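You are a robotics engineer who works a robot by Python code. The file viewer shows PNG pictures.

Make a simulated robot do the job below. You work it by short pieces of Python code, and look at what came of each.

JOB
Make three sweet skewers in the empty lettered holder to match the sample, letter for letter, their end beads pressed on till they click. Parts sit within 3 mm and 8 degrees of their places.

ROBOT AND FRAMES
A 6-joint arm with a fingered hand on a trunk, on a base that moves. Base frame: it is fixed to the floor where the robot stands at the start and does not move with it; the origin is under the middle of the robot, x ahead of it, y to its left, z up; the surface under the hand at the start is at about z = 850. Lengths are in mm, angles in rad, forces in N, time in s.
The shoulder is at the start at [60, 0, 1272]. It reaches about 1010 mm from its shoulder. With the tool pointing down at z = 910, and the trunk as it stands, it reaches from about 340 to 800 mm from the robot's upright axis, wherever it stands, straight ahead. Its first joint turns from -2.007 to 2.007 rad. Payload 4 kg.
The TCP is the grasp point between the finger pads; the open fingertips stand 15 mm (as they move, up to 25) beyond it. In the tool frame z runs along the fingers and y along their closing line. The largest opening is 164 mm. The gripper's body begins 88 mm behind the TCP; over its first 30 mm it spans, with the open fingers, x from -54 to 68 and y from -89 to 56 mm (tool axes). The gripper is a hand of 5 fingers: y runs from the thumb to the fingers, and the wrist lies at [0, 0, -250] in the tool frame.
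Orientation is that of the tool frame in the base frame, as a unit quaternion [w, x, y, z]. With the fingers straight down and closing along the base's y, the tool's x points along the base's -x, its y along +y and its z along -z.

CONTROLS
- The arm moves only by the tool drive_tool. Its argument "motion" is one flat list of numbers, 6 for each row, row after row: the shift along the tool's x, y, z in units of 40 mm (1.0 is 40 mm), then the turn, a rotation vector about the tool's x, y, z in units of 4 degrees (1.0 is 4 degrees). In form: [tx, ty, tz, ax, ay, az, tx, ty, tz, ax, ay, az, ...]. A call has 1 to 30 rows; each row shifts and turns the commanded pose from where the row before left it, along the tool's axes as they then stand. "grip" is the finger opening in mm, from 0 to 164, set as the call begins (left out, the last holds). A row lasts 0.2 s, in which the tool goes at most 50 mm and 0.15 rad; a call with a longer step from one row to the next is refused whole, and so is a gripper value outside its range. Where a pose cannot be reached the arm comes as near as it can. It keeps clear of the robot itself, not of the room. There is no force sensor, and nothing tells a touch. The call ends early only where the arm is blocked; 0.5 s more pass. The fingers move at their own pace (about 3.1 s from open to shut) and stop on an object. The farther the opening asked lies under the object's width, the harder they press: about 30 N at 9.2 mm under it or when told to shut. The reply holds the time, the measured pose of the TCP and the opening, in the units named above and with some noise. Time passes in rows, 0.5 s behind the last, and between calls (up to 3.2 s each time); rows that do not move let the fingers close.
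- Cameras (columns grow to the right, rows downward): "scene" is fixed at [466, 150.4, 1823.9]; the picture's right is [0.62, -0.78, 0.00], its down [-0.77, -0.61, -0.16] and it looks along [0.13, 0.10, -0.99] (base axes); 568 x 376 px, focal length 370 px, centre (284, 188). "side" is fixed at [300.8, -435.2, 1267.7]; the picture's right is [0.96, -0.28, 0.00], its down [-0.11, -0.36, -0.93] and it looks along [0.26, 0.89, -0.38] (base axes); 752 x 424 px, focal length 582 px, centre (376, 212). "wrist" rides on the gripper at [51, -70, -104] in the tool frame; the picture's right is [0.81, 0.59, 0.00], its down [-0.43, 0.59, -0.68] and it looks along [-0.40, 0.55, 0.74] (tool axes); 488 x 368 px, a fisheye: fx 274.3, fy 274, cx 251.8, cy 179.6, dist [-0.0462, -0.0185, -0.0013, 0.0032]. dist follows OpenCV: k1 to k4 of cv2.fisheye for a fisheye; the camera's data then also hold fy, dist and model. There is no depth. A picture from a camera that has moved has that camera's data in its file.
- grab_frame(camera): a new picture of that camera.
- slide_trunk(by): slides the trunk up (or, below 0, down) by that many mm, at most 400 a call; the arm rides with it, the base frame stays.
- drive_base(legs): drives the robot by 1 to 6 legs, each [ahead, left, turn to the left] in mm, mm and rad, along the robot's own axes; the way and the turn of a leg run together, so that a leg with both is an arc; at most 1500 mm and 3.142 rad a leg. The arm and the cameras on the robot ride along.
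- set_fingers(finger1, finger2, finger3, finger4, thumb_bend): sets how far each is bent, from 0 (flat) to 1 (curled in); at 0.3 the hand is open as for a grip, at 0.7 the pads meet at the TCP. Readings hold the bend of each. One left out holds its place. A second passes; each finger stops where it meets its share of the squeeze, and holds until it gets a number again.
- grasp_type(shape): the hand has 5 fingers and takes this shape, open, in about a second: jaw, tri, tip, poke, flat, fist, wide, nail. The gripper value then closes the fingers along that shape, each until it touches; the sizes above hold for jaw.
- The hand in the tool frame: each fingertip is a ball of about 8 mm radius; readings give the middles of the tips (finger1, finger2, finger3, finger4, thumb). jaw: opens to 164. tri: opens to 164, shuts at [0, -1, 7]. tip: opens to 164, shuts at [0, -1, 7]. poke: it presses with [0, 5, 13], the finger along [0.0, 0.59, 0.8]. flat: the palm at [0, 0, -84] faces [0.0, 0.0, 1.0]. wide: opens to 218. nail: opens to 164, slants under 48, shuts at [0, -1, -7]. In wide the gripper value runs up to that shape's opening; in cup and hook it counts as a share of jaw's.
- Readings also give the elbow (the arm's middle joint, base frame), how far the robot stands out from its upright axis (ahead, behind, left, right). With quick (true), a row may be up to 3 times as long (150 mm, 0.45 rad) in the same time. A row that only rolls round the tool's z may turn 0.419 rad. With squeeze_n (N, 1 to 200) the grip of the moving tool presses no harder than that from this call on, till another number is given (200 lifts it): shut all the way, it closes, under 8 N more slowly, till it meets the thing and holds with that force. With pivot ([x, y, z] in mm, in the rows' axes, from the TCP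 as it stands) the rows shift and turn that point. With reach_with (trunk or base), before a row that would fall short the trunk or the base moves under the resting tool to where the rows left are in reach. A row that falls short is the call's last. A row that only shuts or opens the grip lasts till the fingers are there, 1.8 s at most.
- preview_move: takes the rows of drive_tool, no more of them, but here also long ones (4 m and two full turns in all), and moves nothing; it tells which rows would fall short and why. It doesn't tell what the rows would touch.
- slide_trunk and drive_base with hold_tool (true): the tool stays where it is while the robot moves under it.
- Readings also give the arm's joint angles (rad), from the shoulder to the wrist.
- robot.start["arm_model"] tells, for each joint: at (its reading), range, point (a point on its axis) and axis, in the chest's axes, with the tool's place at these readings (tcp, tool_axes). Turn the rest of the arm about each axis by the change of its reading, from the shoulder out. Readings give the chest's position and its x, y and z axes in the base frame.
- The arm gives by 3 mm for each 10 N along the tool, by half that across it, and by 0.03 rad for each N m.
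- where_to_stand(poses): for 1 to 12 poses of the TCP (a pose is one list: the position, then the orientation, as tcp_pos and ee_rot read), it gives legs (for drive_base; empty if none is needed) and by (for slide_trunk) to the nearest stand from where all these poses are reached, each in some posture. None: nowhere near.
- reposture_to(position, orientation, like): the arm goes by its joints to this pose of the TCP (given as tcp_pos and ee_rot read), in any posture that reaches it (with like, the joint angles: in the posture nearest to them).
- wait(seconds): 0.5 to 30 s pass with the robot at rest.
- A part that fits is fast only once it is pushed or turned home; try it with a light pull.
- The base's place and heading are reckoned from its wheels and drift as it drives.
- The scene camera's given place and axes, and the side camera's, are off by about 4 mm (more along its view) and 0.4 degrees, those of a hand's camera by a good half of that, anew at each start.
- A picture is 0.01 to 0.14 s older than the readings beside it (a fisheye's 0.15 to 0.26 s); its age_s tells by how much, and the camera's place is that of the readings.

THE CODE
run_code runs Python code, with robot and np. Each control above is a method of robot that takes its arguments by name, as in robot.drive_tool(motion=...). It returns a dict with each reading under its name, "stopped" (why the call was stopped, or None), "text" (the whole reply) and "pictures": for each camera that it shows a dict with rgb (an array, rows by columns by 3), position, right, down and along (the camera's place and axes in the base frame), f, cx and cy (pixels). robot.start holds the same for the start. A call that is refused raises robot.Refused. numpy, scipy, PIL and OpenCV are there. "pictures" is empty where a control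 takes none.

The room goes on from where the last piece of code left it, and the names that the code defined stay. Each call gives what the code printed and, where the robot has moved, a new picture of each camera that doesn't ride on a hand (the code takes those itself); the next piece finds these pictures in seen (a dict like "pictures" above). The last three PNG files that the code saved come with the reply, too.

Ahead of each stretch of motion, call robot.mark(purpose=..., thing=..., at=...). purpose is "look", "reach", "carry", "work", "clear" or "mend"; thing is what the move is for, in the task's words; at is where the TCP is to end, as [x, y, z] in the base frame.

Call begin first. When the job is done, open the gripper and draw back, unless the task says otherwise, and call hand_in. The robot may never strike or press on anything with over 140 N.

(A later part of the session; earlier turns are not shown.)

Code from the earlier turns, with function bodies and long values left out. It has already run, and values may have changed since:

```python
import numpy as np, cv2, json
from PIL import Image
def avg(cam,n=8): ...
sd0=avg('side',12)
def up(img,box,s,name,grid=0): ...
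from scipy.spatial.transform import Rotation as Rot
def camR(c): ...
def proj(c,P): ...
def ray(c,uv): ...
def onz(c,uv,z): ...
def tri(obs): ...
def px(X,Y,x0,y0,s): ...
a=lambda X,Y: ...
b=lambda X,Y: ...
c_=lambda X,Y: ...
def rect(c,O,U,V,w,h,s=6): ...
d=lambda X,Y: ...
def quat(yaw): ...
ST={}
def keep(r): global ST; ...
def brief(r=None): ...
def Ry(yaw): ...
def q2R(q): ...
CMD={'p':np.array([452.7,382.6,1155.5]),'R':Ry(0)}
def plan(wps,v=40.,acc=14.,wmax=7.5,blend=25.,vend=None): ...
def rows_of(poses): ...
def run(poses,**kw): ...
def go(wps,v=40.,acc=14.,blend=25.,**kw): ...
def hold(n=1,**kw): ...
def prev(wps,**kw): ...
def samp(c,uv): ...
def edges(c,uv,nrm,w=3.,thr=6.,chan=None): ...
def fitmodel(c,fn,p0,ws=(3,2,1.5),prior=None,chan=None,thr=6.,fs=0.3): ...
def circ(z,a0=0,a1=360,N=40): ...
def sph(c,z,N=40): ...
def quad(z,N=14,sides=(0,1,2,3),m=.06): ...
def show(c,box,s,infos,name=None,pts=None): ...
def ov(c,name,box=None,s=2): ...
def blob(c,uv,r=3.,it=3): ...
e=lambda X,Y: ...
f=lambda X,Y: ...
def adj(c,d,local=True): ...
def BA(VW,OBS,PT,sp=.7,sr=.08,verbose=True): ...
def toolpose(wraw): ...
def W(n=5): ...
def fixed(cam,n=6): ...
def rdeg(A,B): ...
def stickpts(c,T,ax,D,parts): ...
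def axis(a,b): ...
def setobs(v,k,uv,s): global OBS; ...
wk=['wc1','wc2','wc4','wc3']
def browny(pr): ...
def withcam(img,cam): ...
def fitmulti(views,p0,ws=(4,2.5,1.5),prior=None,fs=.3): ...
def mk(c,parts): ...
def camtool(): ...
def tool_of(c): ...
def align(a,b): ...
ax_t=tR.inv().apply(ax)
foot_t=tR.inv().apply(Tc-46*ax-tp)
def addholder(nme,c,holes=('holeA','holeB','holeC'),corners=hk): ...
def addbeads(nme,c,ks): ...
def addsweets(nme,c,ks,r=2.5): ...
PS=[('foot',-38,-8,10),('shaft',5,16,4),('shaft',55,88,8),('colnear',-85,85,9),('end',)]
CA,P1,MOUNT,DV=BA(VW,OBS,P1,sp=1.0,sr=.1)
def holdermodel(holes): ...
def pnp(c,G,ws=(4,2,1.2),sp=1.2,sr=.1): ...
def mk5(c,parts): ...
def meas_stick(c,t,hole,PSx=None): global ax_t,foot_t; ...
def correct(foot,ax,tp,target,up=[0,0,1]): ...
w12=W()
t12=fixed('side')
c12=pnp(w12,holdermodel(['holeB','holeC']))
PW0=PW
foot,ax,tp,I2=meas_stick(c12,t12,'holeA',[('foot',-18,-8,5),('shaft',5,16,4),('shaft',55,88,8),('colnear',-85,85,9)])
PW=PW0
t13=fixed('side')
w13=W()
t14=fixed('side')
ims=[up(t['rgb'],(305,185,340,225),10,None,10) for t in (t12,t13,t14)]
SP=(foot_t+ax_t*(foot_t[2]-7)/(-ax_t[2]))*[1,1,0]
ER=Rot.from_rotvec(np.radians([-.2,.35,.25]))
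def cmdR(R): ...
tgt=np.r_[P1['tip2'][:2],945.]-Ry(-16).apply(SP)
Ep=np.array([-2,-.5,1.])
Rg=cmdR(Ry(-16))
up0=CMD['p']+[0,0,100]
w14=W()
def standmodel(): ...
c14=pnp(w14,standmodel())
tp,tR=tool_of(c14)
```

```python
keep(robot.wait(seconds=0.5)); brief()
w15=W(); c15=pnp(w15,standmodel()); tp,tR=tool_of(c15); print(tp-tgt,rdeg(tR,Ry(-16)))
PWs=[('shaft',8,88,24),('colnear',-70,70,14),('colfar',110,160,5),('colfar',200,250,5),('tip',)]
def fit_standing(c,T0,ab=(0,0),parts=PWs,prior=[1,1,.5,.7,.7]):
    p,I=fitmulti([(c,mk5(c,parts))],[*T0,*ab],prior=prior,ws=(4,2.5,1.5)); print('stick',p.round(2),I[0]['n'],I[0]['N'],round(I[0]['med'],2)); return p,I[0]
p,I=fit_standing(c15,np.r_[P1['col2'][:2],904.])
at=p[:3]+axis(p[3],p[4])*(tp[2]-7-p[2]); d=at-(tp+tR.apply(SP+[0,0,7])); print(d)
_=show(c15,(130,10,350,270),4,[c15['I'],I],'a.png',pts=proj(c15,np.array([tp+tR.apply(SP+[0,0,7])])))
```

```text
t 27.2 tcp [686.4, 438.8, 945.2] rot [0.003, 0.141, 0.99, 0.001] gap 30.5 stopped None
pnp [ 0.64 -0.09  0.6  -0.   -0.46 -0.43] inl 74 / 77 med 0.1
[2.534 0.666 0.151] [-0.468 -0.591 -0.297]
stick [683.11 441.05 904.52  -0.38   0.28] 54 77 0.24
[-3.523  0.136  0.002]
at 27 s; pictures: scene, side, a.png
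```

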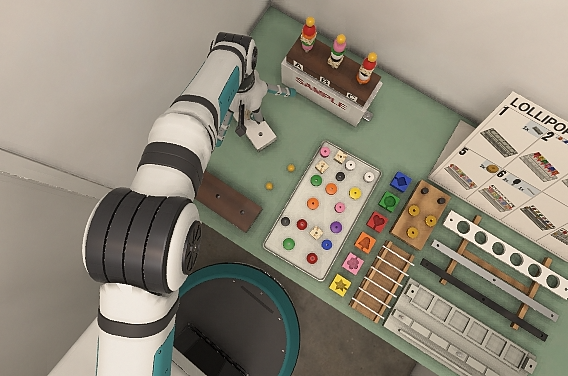

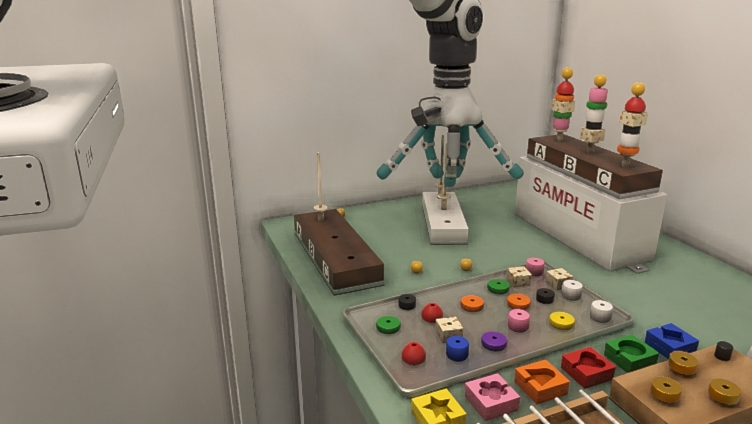

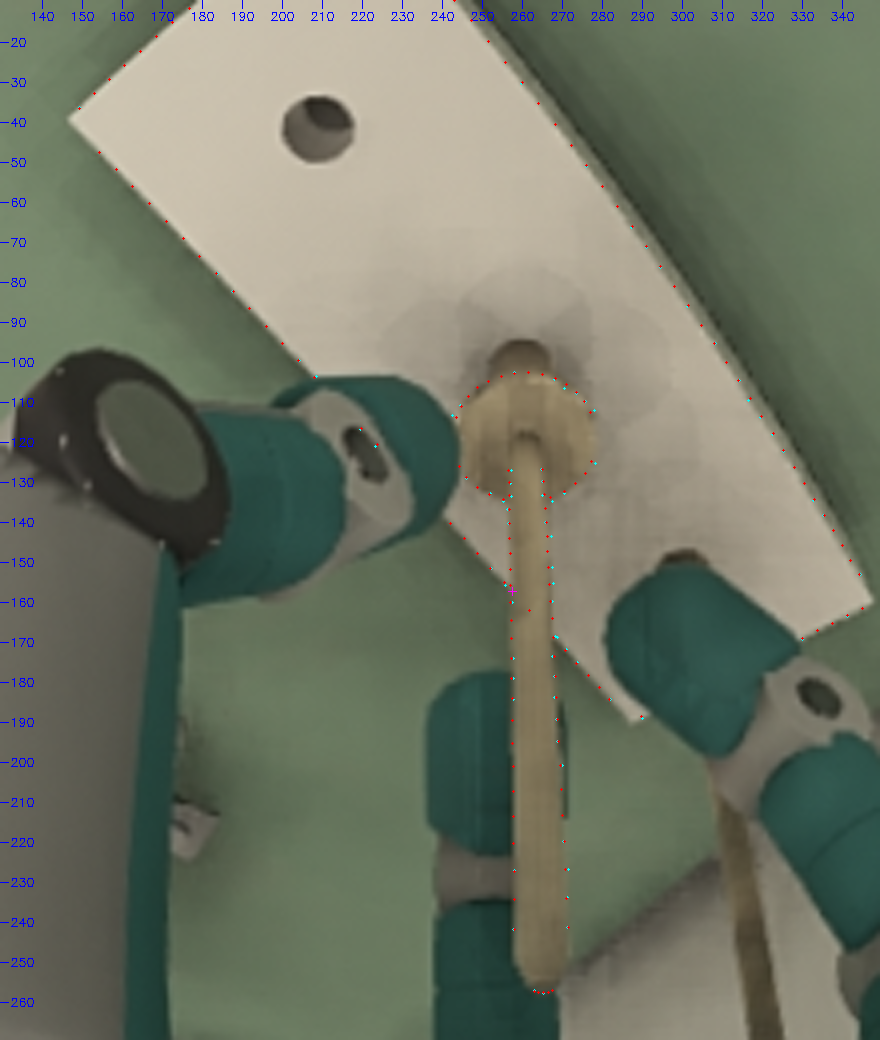

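```python
def go(wps,v=40.,acc=14.,blend=25.,settle=0,**kw):
    ps=plan(wps,v,acc,blend=blend); return run(ps+[ps[-1]]*settle,**kw)
r=run([(CMD['p']+[d[0],d[1],0],CMD['R'])]*5,grip=0,squeeze_n=15); print(r['fingertips'])
w16=W(); c16=pnp(w16,standmodel()); tp,tR=tool_of(c16)
p,I=fit_standing(c16,np.r_[P1['col2'][:2],904.],parts=[('shaft',42,88,14),('colnear',-80,80,14),('colfar',95,130,4),('tip',)],prior=[.5,.5,.5,1.5,1.5])
ax=axis(p[3],p[4]); ax_t=tR.inv().apply(ax); foot_t=tR.inv().apply(p[:3]-47*ax-tp); print(ax_t,foot_t)
_=show(c16,(170,60,350,275),4,[I],'a.png')
def carry_stick(hole,zc=1035):
    Rt=align(Ry(-45).apply(ax_t),[0,0,1])*Ry(-45); pt=P1[hole]+[0,0,12]-Rt.apply(foot_t); Ep=np.array([-2.8,1.4,.8])
    robot.mark(purpose='carry',thing='stick for '+hole[-1],at=(pt-[0,0,37]).round(1).tolist())
    q=pt-Ep
    r=go([(np.r_[CMD['p'][:2],CMD['p'][2]+8],CMD['R']),(np.r_[CMD['p'][:2],zc],CMD['R']),(np.r_[q[:2],zc],cmdR(Rt)),(q,cmdR(Rt))],v=30,acc=6,blend=[3,35,28],settle=2); print(r['fingertips'])
if I['n']>25: carry_stick('holeB')
w17=W(); t17=fixed('side'); c17=pnp(w17,holdermodel(['holeC']))
foot,ax,tp,I2=meas_stick(c17,t17,'holeB')
_=show(c17,(130,30,370,275),4,[c17['I'],I2[0]],'b.png',pts=proj(c17,P1['holeB'])); _=show(t17,(305,130,360,245),9,[I2[1]],'c.png',pts=proj(t17,P1['holeB']))
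```

```text
rows 5 t 28.6 tcp [683.1, 438.1, 946.0] err [ 2.609 -0.314  2.   ] rot err [-0.264 -0.103 -0.076] gap 0.0 stopped None
[[109.9, -36.4, -8.3], [5.7, 6.8, 11.3], [-6.1, 7.3, 10.9], [-110.4, -35.6, -6.7], [0.2, -9.2, 8.1]]
pnp [ 0.4   0.25  0.97 -0.   -0.23 -0.26] inl 68 / 72 med 0.09
stick [682.99 440.05 905.41  -0.44  -0.83] 48 51 0.11
[-0.008 -0.02  -1.   ] [-0.079  3.34  87.012]
rows 19 t 32.5 tcp [473.0, 364.7, 985.2] err [ 0.791 -1.32   1.365] rot err [-0.22   0.086  0.33 ] gap 0.0 stopped None
[[89.3, -28.9, 4.6], [6.7, 7.0, 8.1], [-5.0, 7.5, 7.2], [-88.6, -28.7, 5.9], [0.0, -6.8, 6.0]]
pnp [-0.59  0.41  0.29  0.08 -0.03 -0.04] inl 113 / 114 med 0.12
fit [(15, 72, 0.5), (46, 53, 0.21)] foot-hole [ 3.22 -2.66 14.62] tilt [-0.83  0.32] E [-1.9  0.2  1.4]
at 33 s; pictures: scene, side, a.png, b.png, c.png
```

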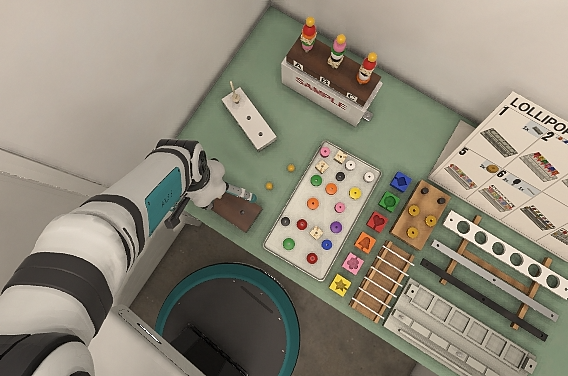

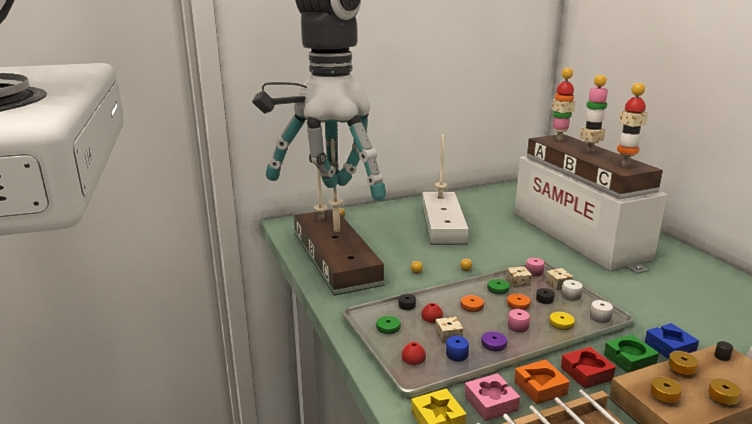

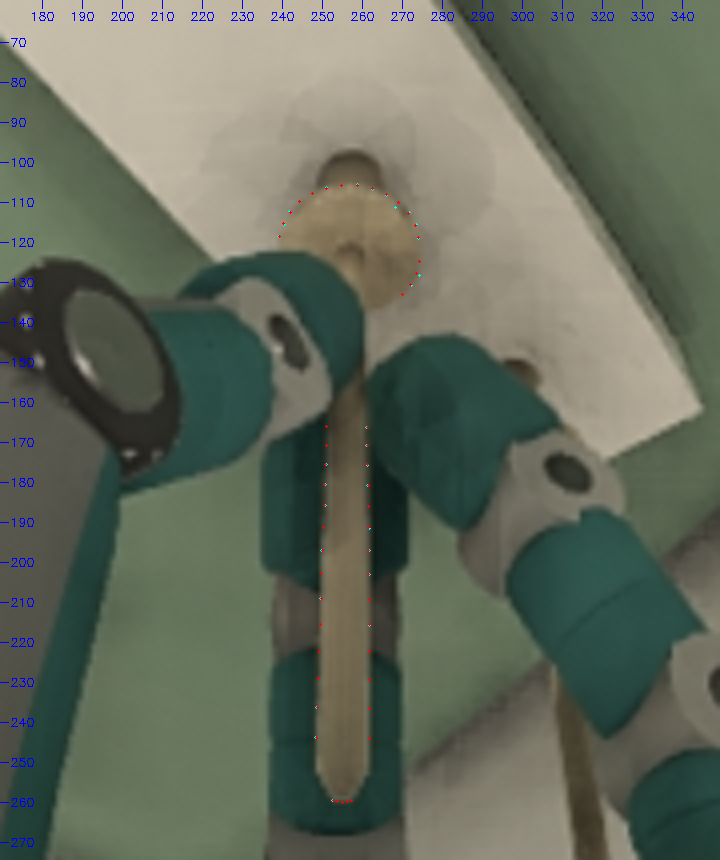

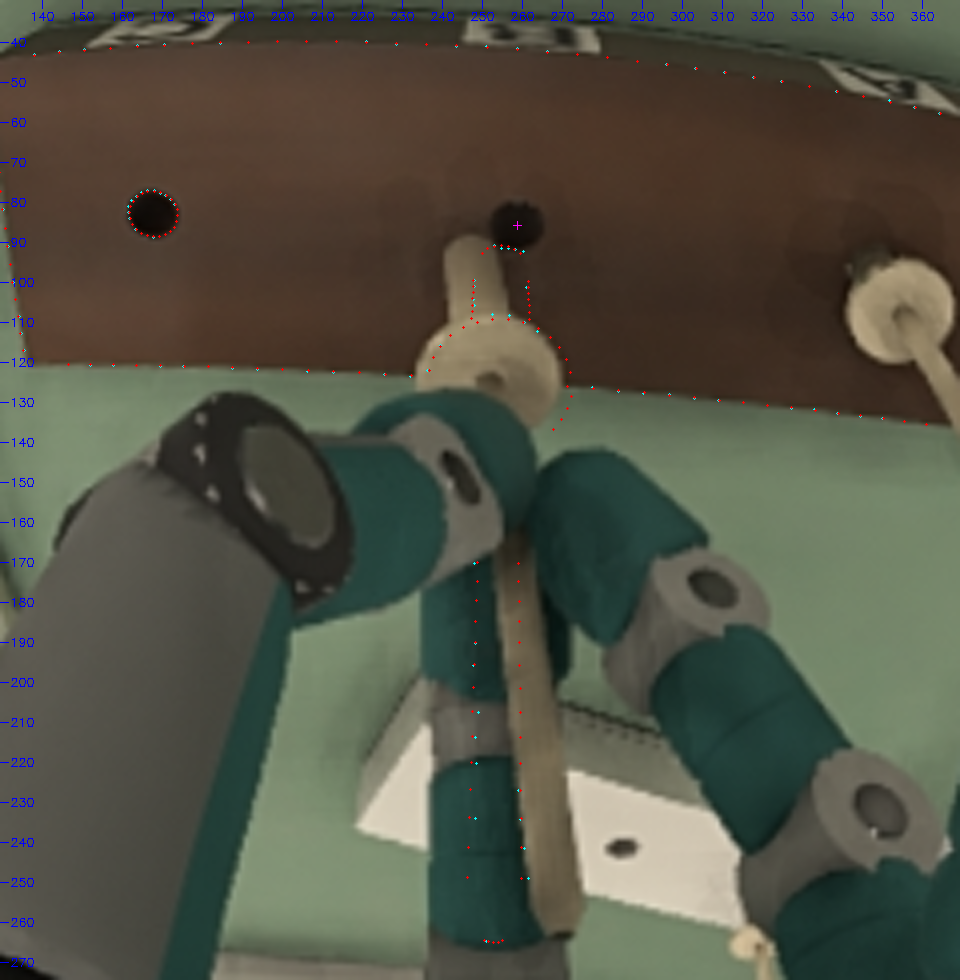

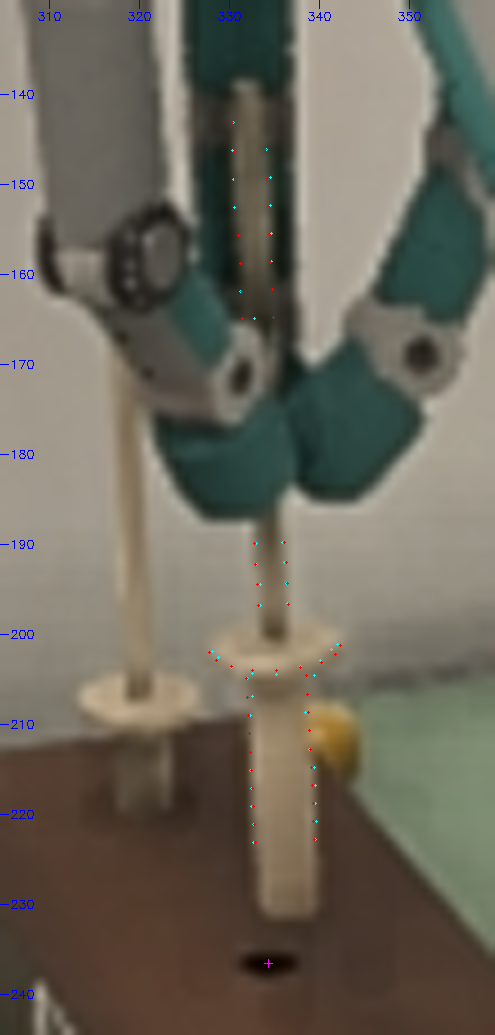

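```python
def meas_stick2(c,t,hole,starts=None):
    global ax_t,foot_t
    tp,tR=tool_of(c); best=None
    piv=foot_t+ax_t*(foot_t[2]-7)/(-ax_t[2]); L=np.linalg.norm(piv-foot_t)
    for a_ in [ax_t[:2]]+(starts or []):
        a3=np.r_[a_,-1.]; a3/=np.linalg.norm(a3); ax=tR.apply(a3); T0=tp+tR.apply(piv-L*a3)+47*ax; ab=np.degrees(np.arctan(ax[:2]/ax[2]))
        p,I2=fitmulti([(c,mk5(c,PW)),(t,mk5(t,PS))],[*T0,*ab],prior=[3,3,3,3,3],ws=(5,3,2,1.5)); sc_=I2[0]['n']+I2[1]['n']
        if best is None or sc_>best[0]: best=(sc_,p,I2)
    _,p,I2=best; ax=axis(p[3],p[4]); foot=p[:3]-47*ax
    ax_t=tR.inv().apply(ax); foot_t=tR.inv().apply(foot-tp)
    print('fit',[(I['n'],I['N'],round(I['med'],2)) for I in I2],'foot-hole',(foot-P1[hole]).round(2),'tilt',p[3:].round(2),'E',(tp-CMD['p']).round(1),'ax_t',ax_t)
    return foot,ax,tp,I2
ax_t=np.array([.04,.02,-1.]); foot_t=np.array([-4.,1.5,85.])
ALT=[(.05,.05),(.02,.0),(.06,.0),(.0,.04)]
foot,ax,tp,I2=meas_stick2(c17,t17,'holeB',ALT)
if I2[0]['n']>55:
    q=correct(foot,ax,tp,P1['holeB']+[0,0,4]); print(q[0]-CMD['p'])
    r=go([q],v=5,acc=3,settle=2)
    w18=W(); t18=fixed('side'); c18=pnp(w18,holdermodel(['holeC']))
    foot,ax,tp,I2=meas_stick2(c18,t18,'holeB',ALT[:1])
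    _=show(c18,(200,50,310,275),5,[c18['I'],I2[0]],'a.png',pts=proj(c18,P1['holeB'])); _=show(t18,(305,130,360,245),9,[I2[1]],'b.png',pts=proj(t18,P1['holeB']))
```

```text
fit [(67, 72, 0.16), (48, 60, 0.16)] foot-hole [ 2.3  -8.62 13.88] tilt [0.06 5.39] E [-1.9  0.2  1.4] ax_t [ 0.056  0.047 -0.997]
[-2.384  0.536 -9.63 ]
rows 6 t 33.9 tcp [470.1, 365.4, 975.5] err [ 0.275 -1.156  1.295] rot err [-0.264  0.142  0.18 ] gap 0.0 stopped None
pnp [ 0.19 -0.79  0.24  0.03 -0.02 -0.06] inl 116 / 121 med 0.08
fit [(65, 72, 0.13), (47, 60, 0.32)] foot-hole [ 0.39 -0.35  4.52] tilt [0.04 0.26] E [-1.6  0.2  2.1] ax_t [ 0.06   0.05  -0.997]
at 34 s; pictures: scene, side, a.png, b.png
```

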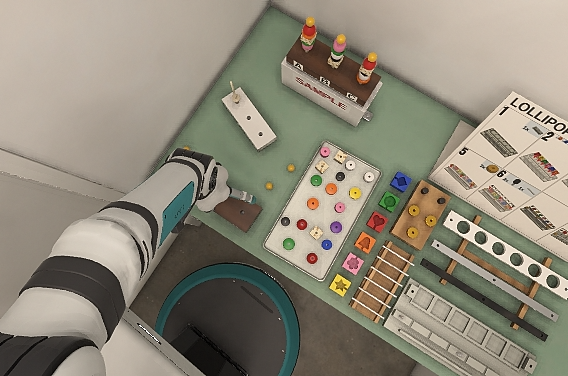

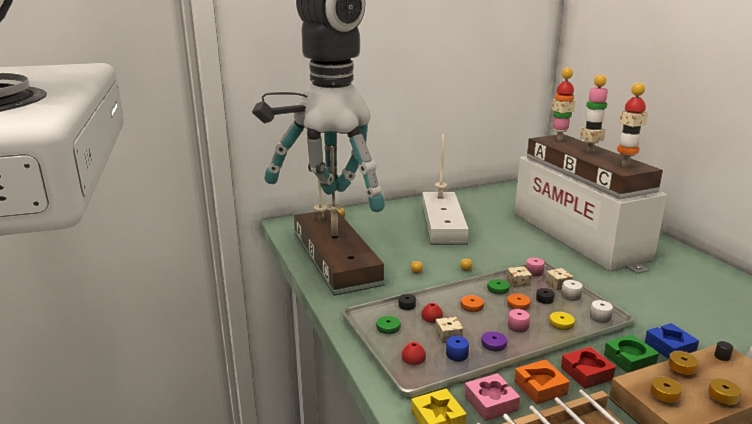

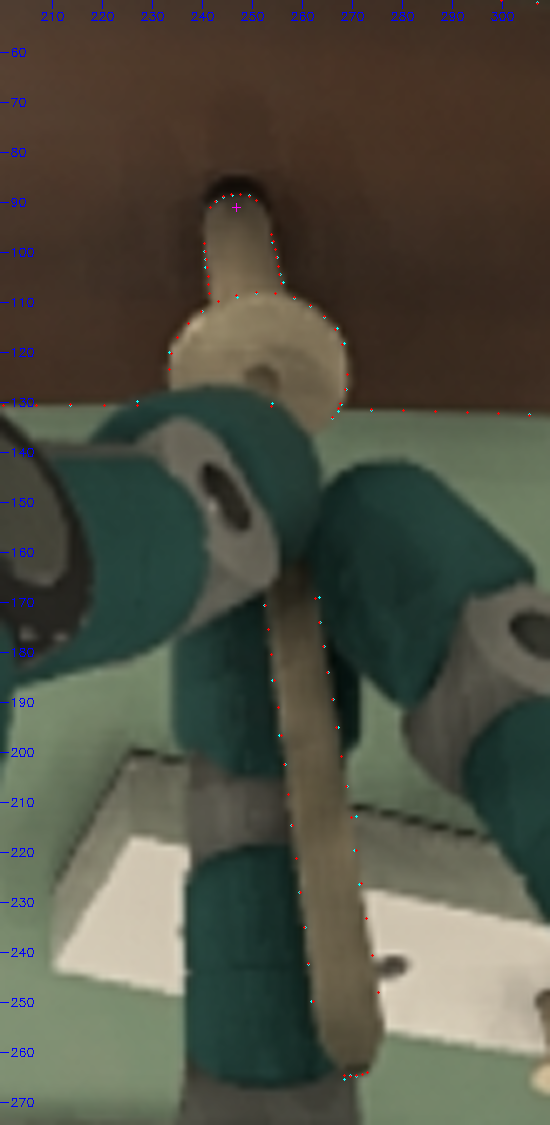

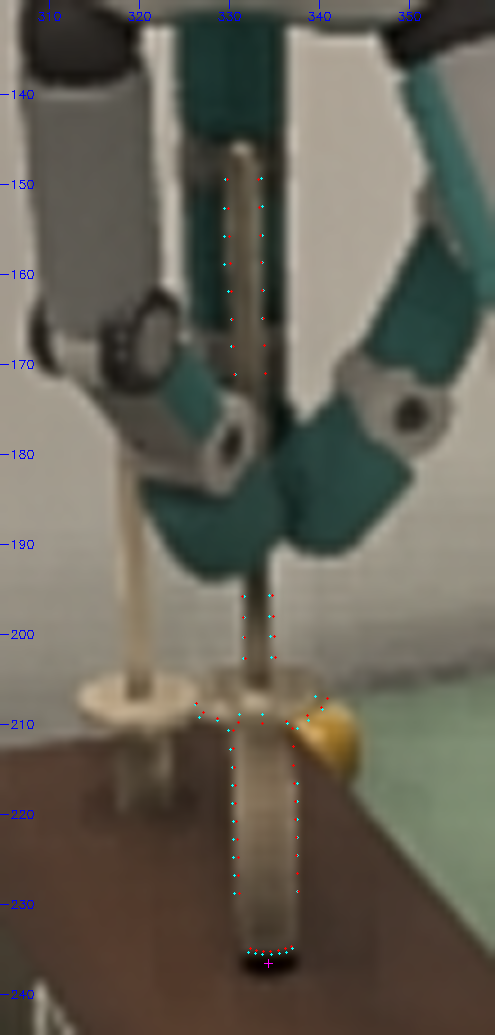

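```python
r=run([(CMD['p']+[-.1,.3,-z],CMD['R']) for z in (2,4,6,9,12)])
w19=W(); t19=fixed('side'); c19=pnp(w19,holdermodel(['holeC']))
foot,ax,tp,I2=meas_stick(c19,t19,'holeB')
_=show(c19,(215,70,285,145),10,[I2[0]],'a.png',pts=proj(c19,P1['holeB'])); _=show(t19,(312,195,357,245),14,[I2[1]],'b.png',pts=proj(t19,P1['holeB']))
```

```text
rows 5 t 35.4 tcp [468.9, 367.6, 962.6] err [-0.825  0.744  0.395] rot err [-0.264  0.142  0.18 ] gap 0.0 stopped None
pnp [ 0.59  0.39 -0.28  0.34 -0.03 -0.01] inl 112 / 114 med 0.12
fit [(62, 72, 0.17), (47, 53, 0.24)] foot-hole [ 0.05  0.25 -7.14] tilt [-0.16  1.15] E [-1.9  1.8  2.2]
at 35 s; pictures: scene, side, a.png, b.png
```

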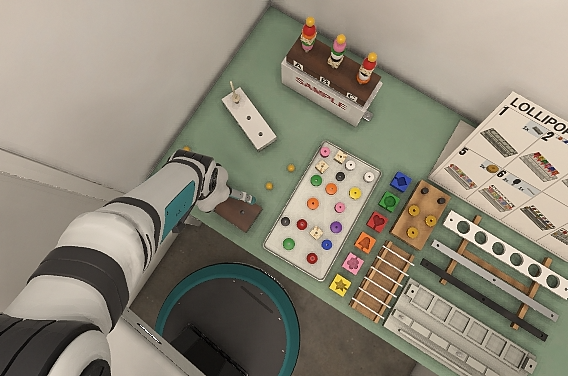

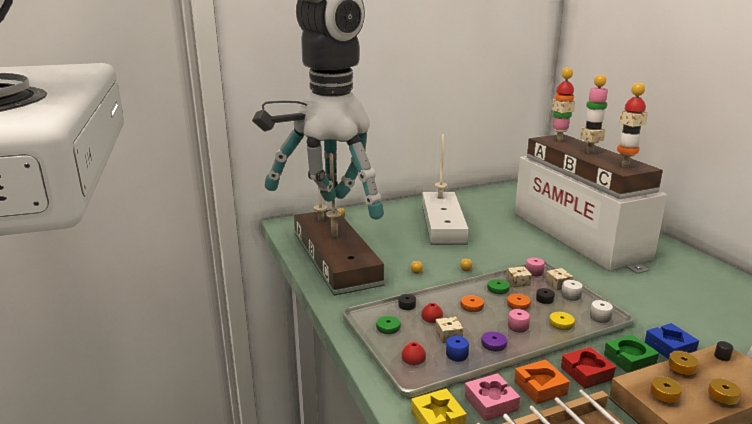

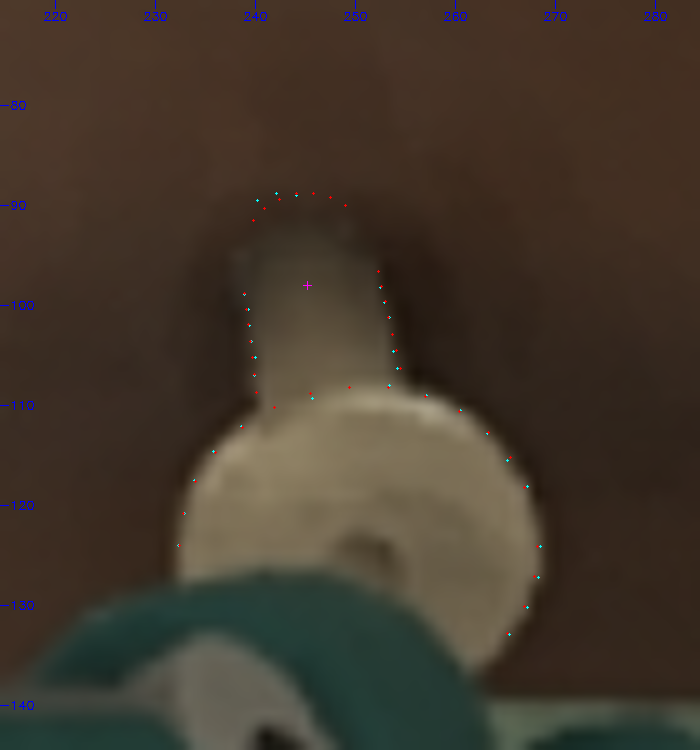

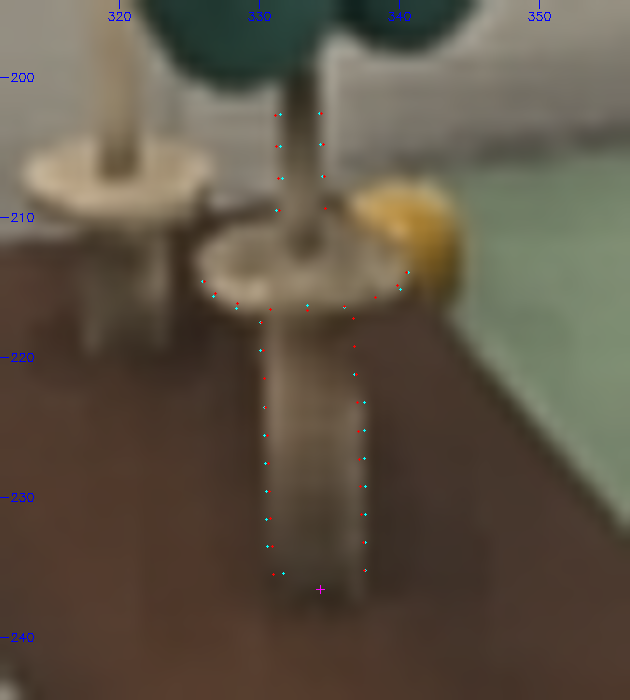

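```python
r=run([(CMD['p']+[.2*min(1,z/8),-1.1*min(1,z/8),-z],CMD['R']) for z in (3,8,13,16,18,19.5)])
ta=fixed('side')
robot.mark(purpose='clear',thing='stick for B',at=[470,366,1040])
r=hold(2,grip=30); tb=fixed('side')
Image.fromarray(np.hstack([up(t['rgb'],(310,195,350,245),10,None,10) for t in (ta,tb)])).save('a.png')
tgt=np.r_[P1['tip3'][:2],945.]-Ry(-35).apply(SP); Ep=np.array([1.,0.,1.])
robot.mark(purpose='reach',thing='third stick',at=tgt.round(1).tolist())
Rg=Ry(-35); up0=CMD['p']+[0,0,102]
wp=[(up0,CMD['R']),(np.r_[(tgt-Ep)[:2],1045],Rg),(tgt-Ep,Rg)]; print(prev(wp))
r=go(wp,v=35,acc=9,blend=22,settle=2)
w20=W(); c20=pnp(w20,standmodel()); tp,tR=tool_of(c20); print(tp-tgt,rdeg(tR,Ry(-35)))
p,I=fit_standing(c20,np.r_[P1['col3'][:2],904.])
at=p[:3]+axis(p[3],p[4])*(tp[2]-7-p[2]); d=at-(tp+tR.apply(SP+[0,0,7])); print(d)
_=show(c20,(110,10,350,270),4,[c20['I'],I],'b.png',pts=proj(c20,np.array([tp+tR.apply(SP+[0,0,7])])))
```

```text
rows 6 t 37.0 tcp [469.9, 366.5, 945.5] err [-0.025  0.744  2.795] rot err [-0.22   0.248  0.184] gap 0.0 stopped None
rows 2 t 38.5 tcp [469.8, 366.4, 945.1] err [-0.125  0.644  2.395] rot err [-0.159  0.098  0.178] gap 30.9 stopped None
every row is in reach
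fingertips at the last pose, as now bent (base frame): [[583.0, 526.0, 954.0], [694.0, 514.0, 938.0], [718.0, 499.0, 937.0], [766.0, 398.0, 954.0], [682.0, 473.0, 938.0]]
rows 19 t 42.4 tcp [697.0, 489.8, 943.3] err [ 1.324 -1.838 -0.7  ] rot err [-0.144 -0.075 -0.166] gap 31.0 stopped None
pnp [-0.05 -3.06  0.27 -0.69 -0.33 -0.34] inl 80 / 80 med 0.08
[-2.939 -0.717 -2.298] [-0.32  -0.805 -0.084]
stick [698.26 493.62 904.01  -2.3   -0.56] 54 77 0.21
[ 0.592  0.457 -0.053]
at 42 s; pictures: scene, side, a.png, b.png
```

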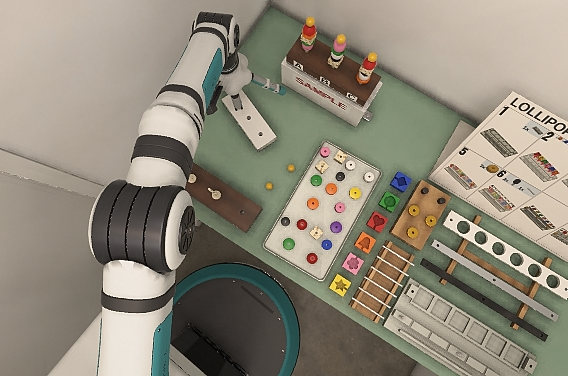

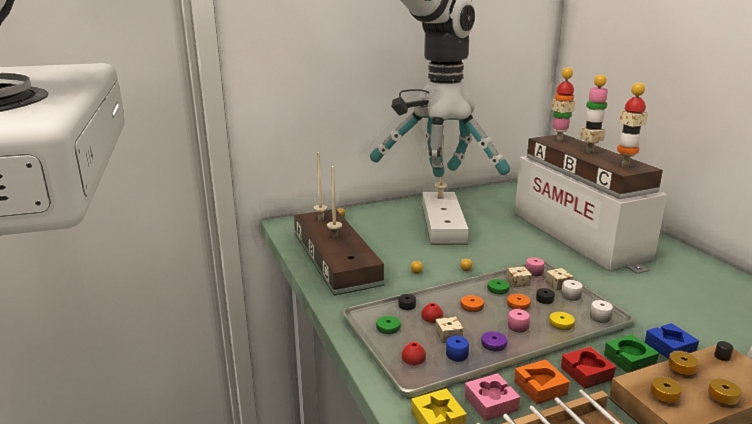

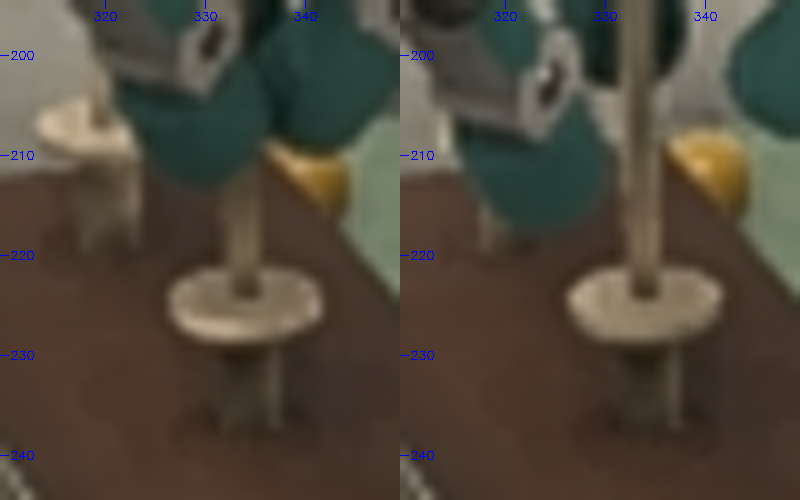

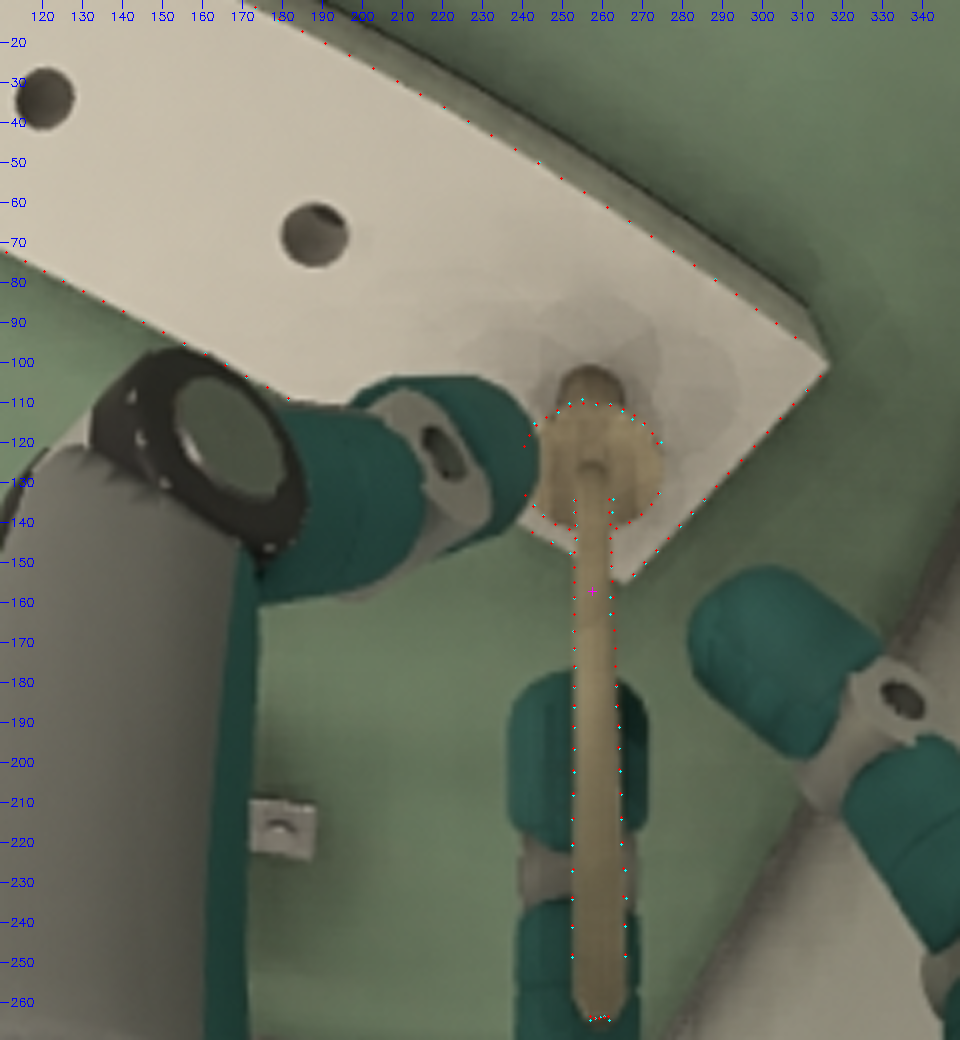

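```python
r=run([(CMD['p']+[.6,.4,0],CMD['R'])]*5,grip=0,squeeze_n=15); print(r['fingertips'])
ax_t=np.array([.05,.045,-1.]); ax_t/=np.linalg.norm(ax_t); foot_t=np.array([-.7,3.5,7])-77*ax_t
def carry_stick(hole,zc=1035):
    Rt=align(Ry(-45).apply(ax_t),[0,0,1])*Ry(-45); pt=P1[hole]+[0,0,12]-Rt.apply(foot_t); Ep=np.array([-1.5,.2,1.4])
    robot.mark(purpose='carry',thing='stick for '+hole[-1],at=(pt-[0,0,37]).round(1).tolist())
    q=pt-Ep
    r=go([(np.r_[CMD['p'][:2],CMD['p'][2]+8],CMD['R']),(np.r_[CMD['p'][:2],zc],CMD['R']),(np.r_[q[:2],zc],cmdR(Rt)),(q,cmdR(Rt))],v=30,acc=6,blend=[3,35,28],settle=2); print(r['fingertips'])
carry_stick('holeC')
w21=W(); t21=fixed('side'); c21=pnp(w21,holdermodel([]))
foot,ax,tp,I2=meas_stick2(c21,t21,'holeC',ALT)
_=show(c21,(170,30,410,275),4,[c21['I'],I2[0]],'b.png',pts=proj(c21,P1['holeC'])); _=show(t21,(320,140,375,268),8,[I2[1]],'c.png',pts=proj(t21,P1['holeC']))
```

```text
rows 5 t 45.3 tcp [696.3, 491.6, 944.2] err [ 0.024 -0.438  0.2  ] rot err [-0.144 -0.075 -0.166] gap 1.1 stopped None
[[89.6, -29.1, 5.2], [4.3, 7.3, 7.4], [-3.4, 5.3, 6.6], [-93.1, -29.9, 2.9], [0.3, -6.5, 5.1]]
rows 21 t 50.0 tcp [478.2, 289.2, 981.4] err [ 2.088 -1.144  1.44 ] rot err [-0.508  0.29   0.431] gap 1.0 stopped None
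[[89.6, -29.1, 5.2], [6.0, 6.5, 5.5], [-4.0, 5.9, 6.0], [-87.7, -28.2, 5.4], [0.4, -8.4, 5.4]]
pnp [-0.75 -0.32  1.46  0.01 -0.01 -0.04] inl 65 / 66 med 0.09
fit [(65, 72, 0.11), (46, 60, 0.33)] foot-hole [ 0.39  1.99 12.4 ] tilt [-0.93 -3.22] E [-0.5 -1.1  0.7] ax_t [ 0.018 -0.008 -1.   ]
at 50 s; pictures: scene, side, b.png, c.png
```

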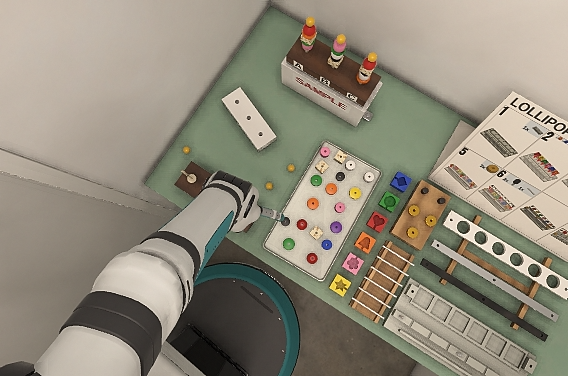

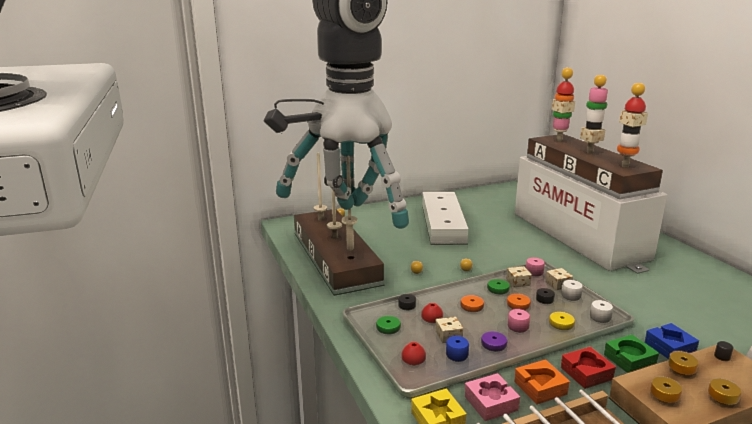

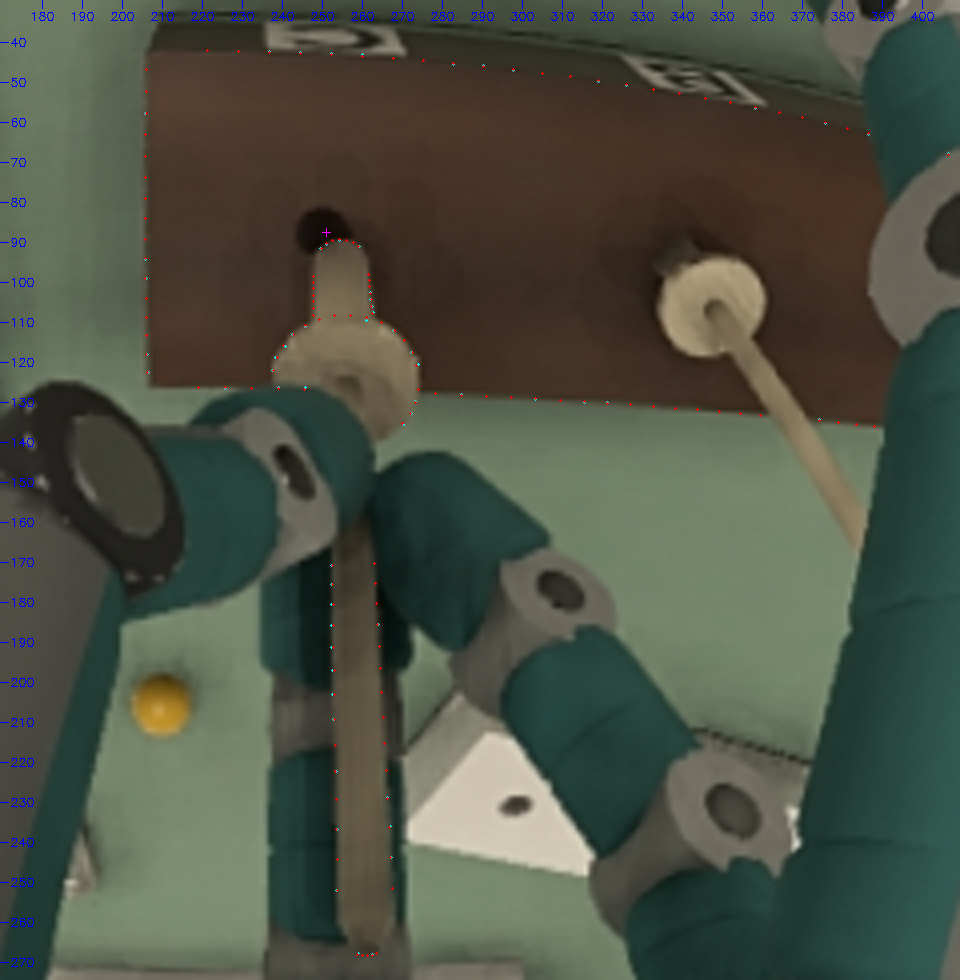

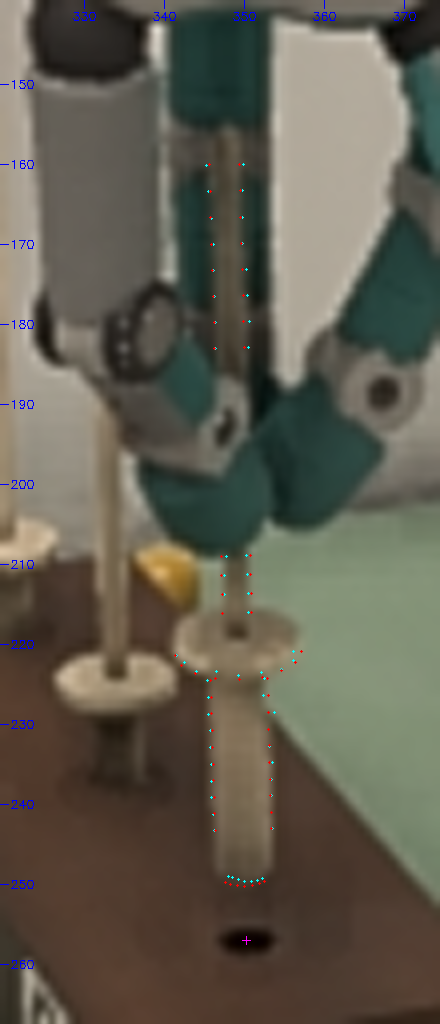

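```python
pC,I=fitmodel(c21,circ(P1['holeC'][2],90,300),[*P1['holeC'][:2],5.33],ws=(2,1.2),chan=lambda pr:pr[...,0],thr=3,prior=[3,3,.05]); dC=np.r_[pC[:2]-P1['holeC'][:2],0]; print(dC)
q=correct(foot,ax,tp,P1['holeC']+dC+[0,0,4]); print(q[0]-CMD['p'])
r=go([q],v=5,acc=3,settle=2)
w22=W(); t22=fixed('side'); c22=pnp(w22,holdermodel([]))
foot,ax,tp,I2=meas_stick2(c22,t22,'holeC',ALT[:1])
_=show(c22,(220,70,290,145),10,[I2[0]],'a.png',pts=proj(c22,P1['holeC'])); _=show(t22,(328,215,373,268),14,[I2[1]],'b.png',pts=proj(t22,P1['holeC']))
```

```text
[ 0.082 -0.745  0.   ]
[ 1.04   1.915 -8.182]
rows 6 t 51.7 tcp [479.2, 290.6, 972.9] err [ 2.048 -1.66   1.122] rot err [-0.112  0.054 -0.017] gap 1.3 stopped None
pnp [-1.33 -1.49  1.56  0.01 -0.01 -0.03] inl 58 / 60 med 0.06
fit [(64, 72, 0.17), (53, 60, 0.19)] foot-hole [-1.57  0.19  4.89] tilt [ 0.15 -0.11] E [-1.7 -0.2  1. ] ax_t [ 0.018 -0.    -1.   ]
at 52 s; pictures: scene, side, a.png, b.png
```

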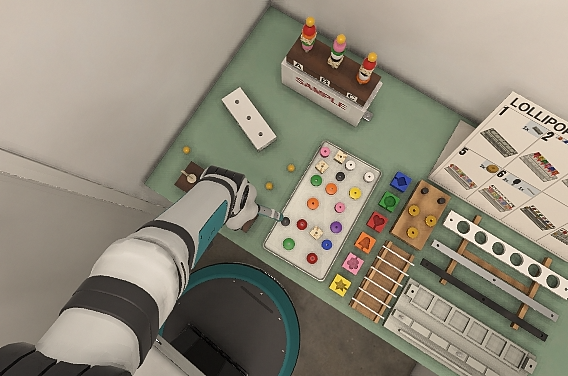

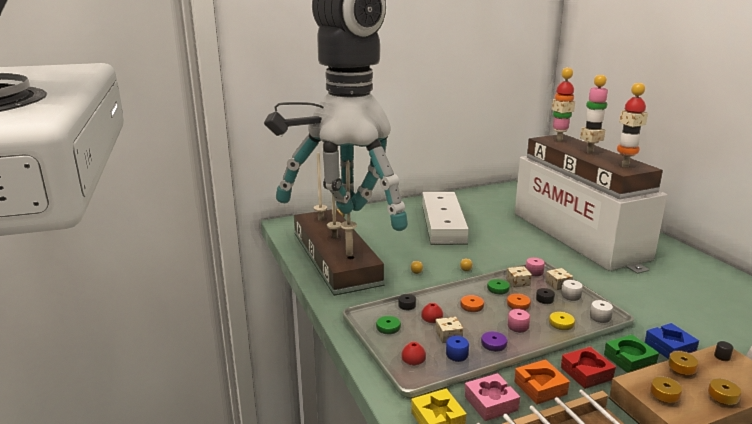

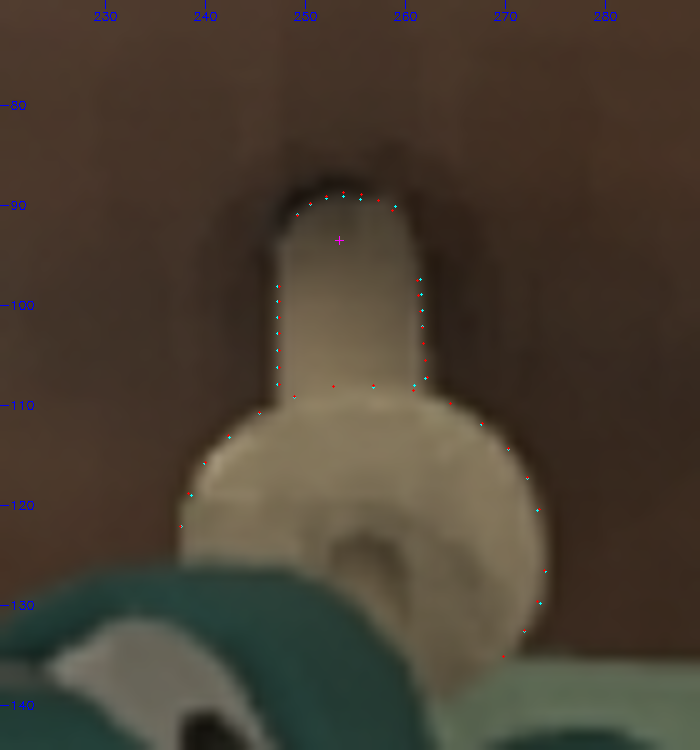

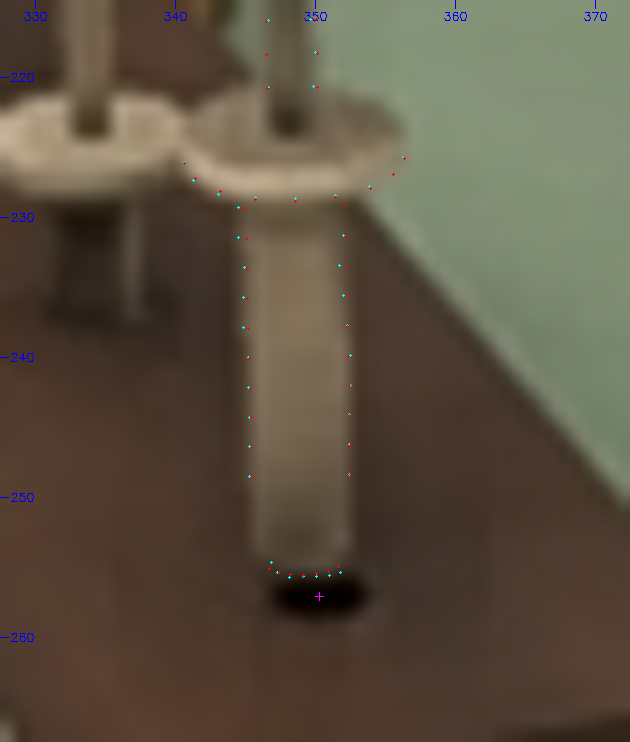

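```python
r=run([(CMD['p']+[1.65,-.9,-2],CMD['R'])]*3)
w23=W(); t23=fixed('side'); c23=pnp(w23,holdermodel([]))
foot,ax,tp,I2=meas_stick(c23,t23,'holeC',PS); e=foot-P1['holeC']-dC; print(e)
if np.hypot(*e[:2])<.9:
    r=run([(CMD['p']+[-e[0]*.7,-e[1]*.7,-z],CMD['R']) for z in (1.5,3.5,6,9,11)])
    w23=W(); t23=fixed('side'); c23=pnp(w23,holdermodel([]))
    foot,ax,tp,I2=meas_stick(c23,t23,'holeC')
_=show(c23,(220,70,290,145),10,[I2[0]],'a.png',pts=proj(c23,P1['holeC'])); _=show(t23,(328,215,373,268),14,[I2[1]],'b.png',pts=proj(t23,P1['holeC']))
```

```text
rows 3 t 52.8 tcp [478.1, 289.9, 971.6] err [-0.702 -1.46   1.822] rot err [-0.112  0.054 -0.017] gap 1.4 stopped None
pnp [-0.49 -0.88  0.31  0.01 -0.02  0.01] inl 59 / 60 med 0.09
fit [(68, 72, 0.16), (46, 60, 0.19)] foot-hole [ 0.11 -0.76  3.08] tilt [-0.21 -0.23] E [-2.  -0.3  1.3]
[ 0.032 -0.015  3.076]
rows 5 t 54.3 tcp [478.9, 290.6, 960.2] err [ 0.12  -0.77   1.422] rot err [-0.112  0.054 -0.017] gap 2.4 stopped None
pnp [-0.7  -0.84 -0.31  0.03  0.02 -0.03] inl 59 / 60 med 0.12
fit [(57, 72, 0.18), (46, 53, 0.19)] foot-hole [-0.08 -0.84 -7.25] tilt [-0.31 -0.19] E [-2.6 -0.4  2.2]
at 54 s; pictures: scene, side, a.png, b.png
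```

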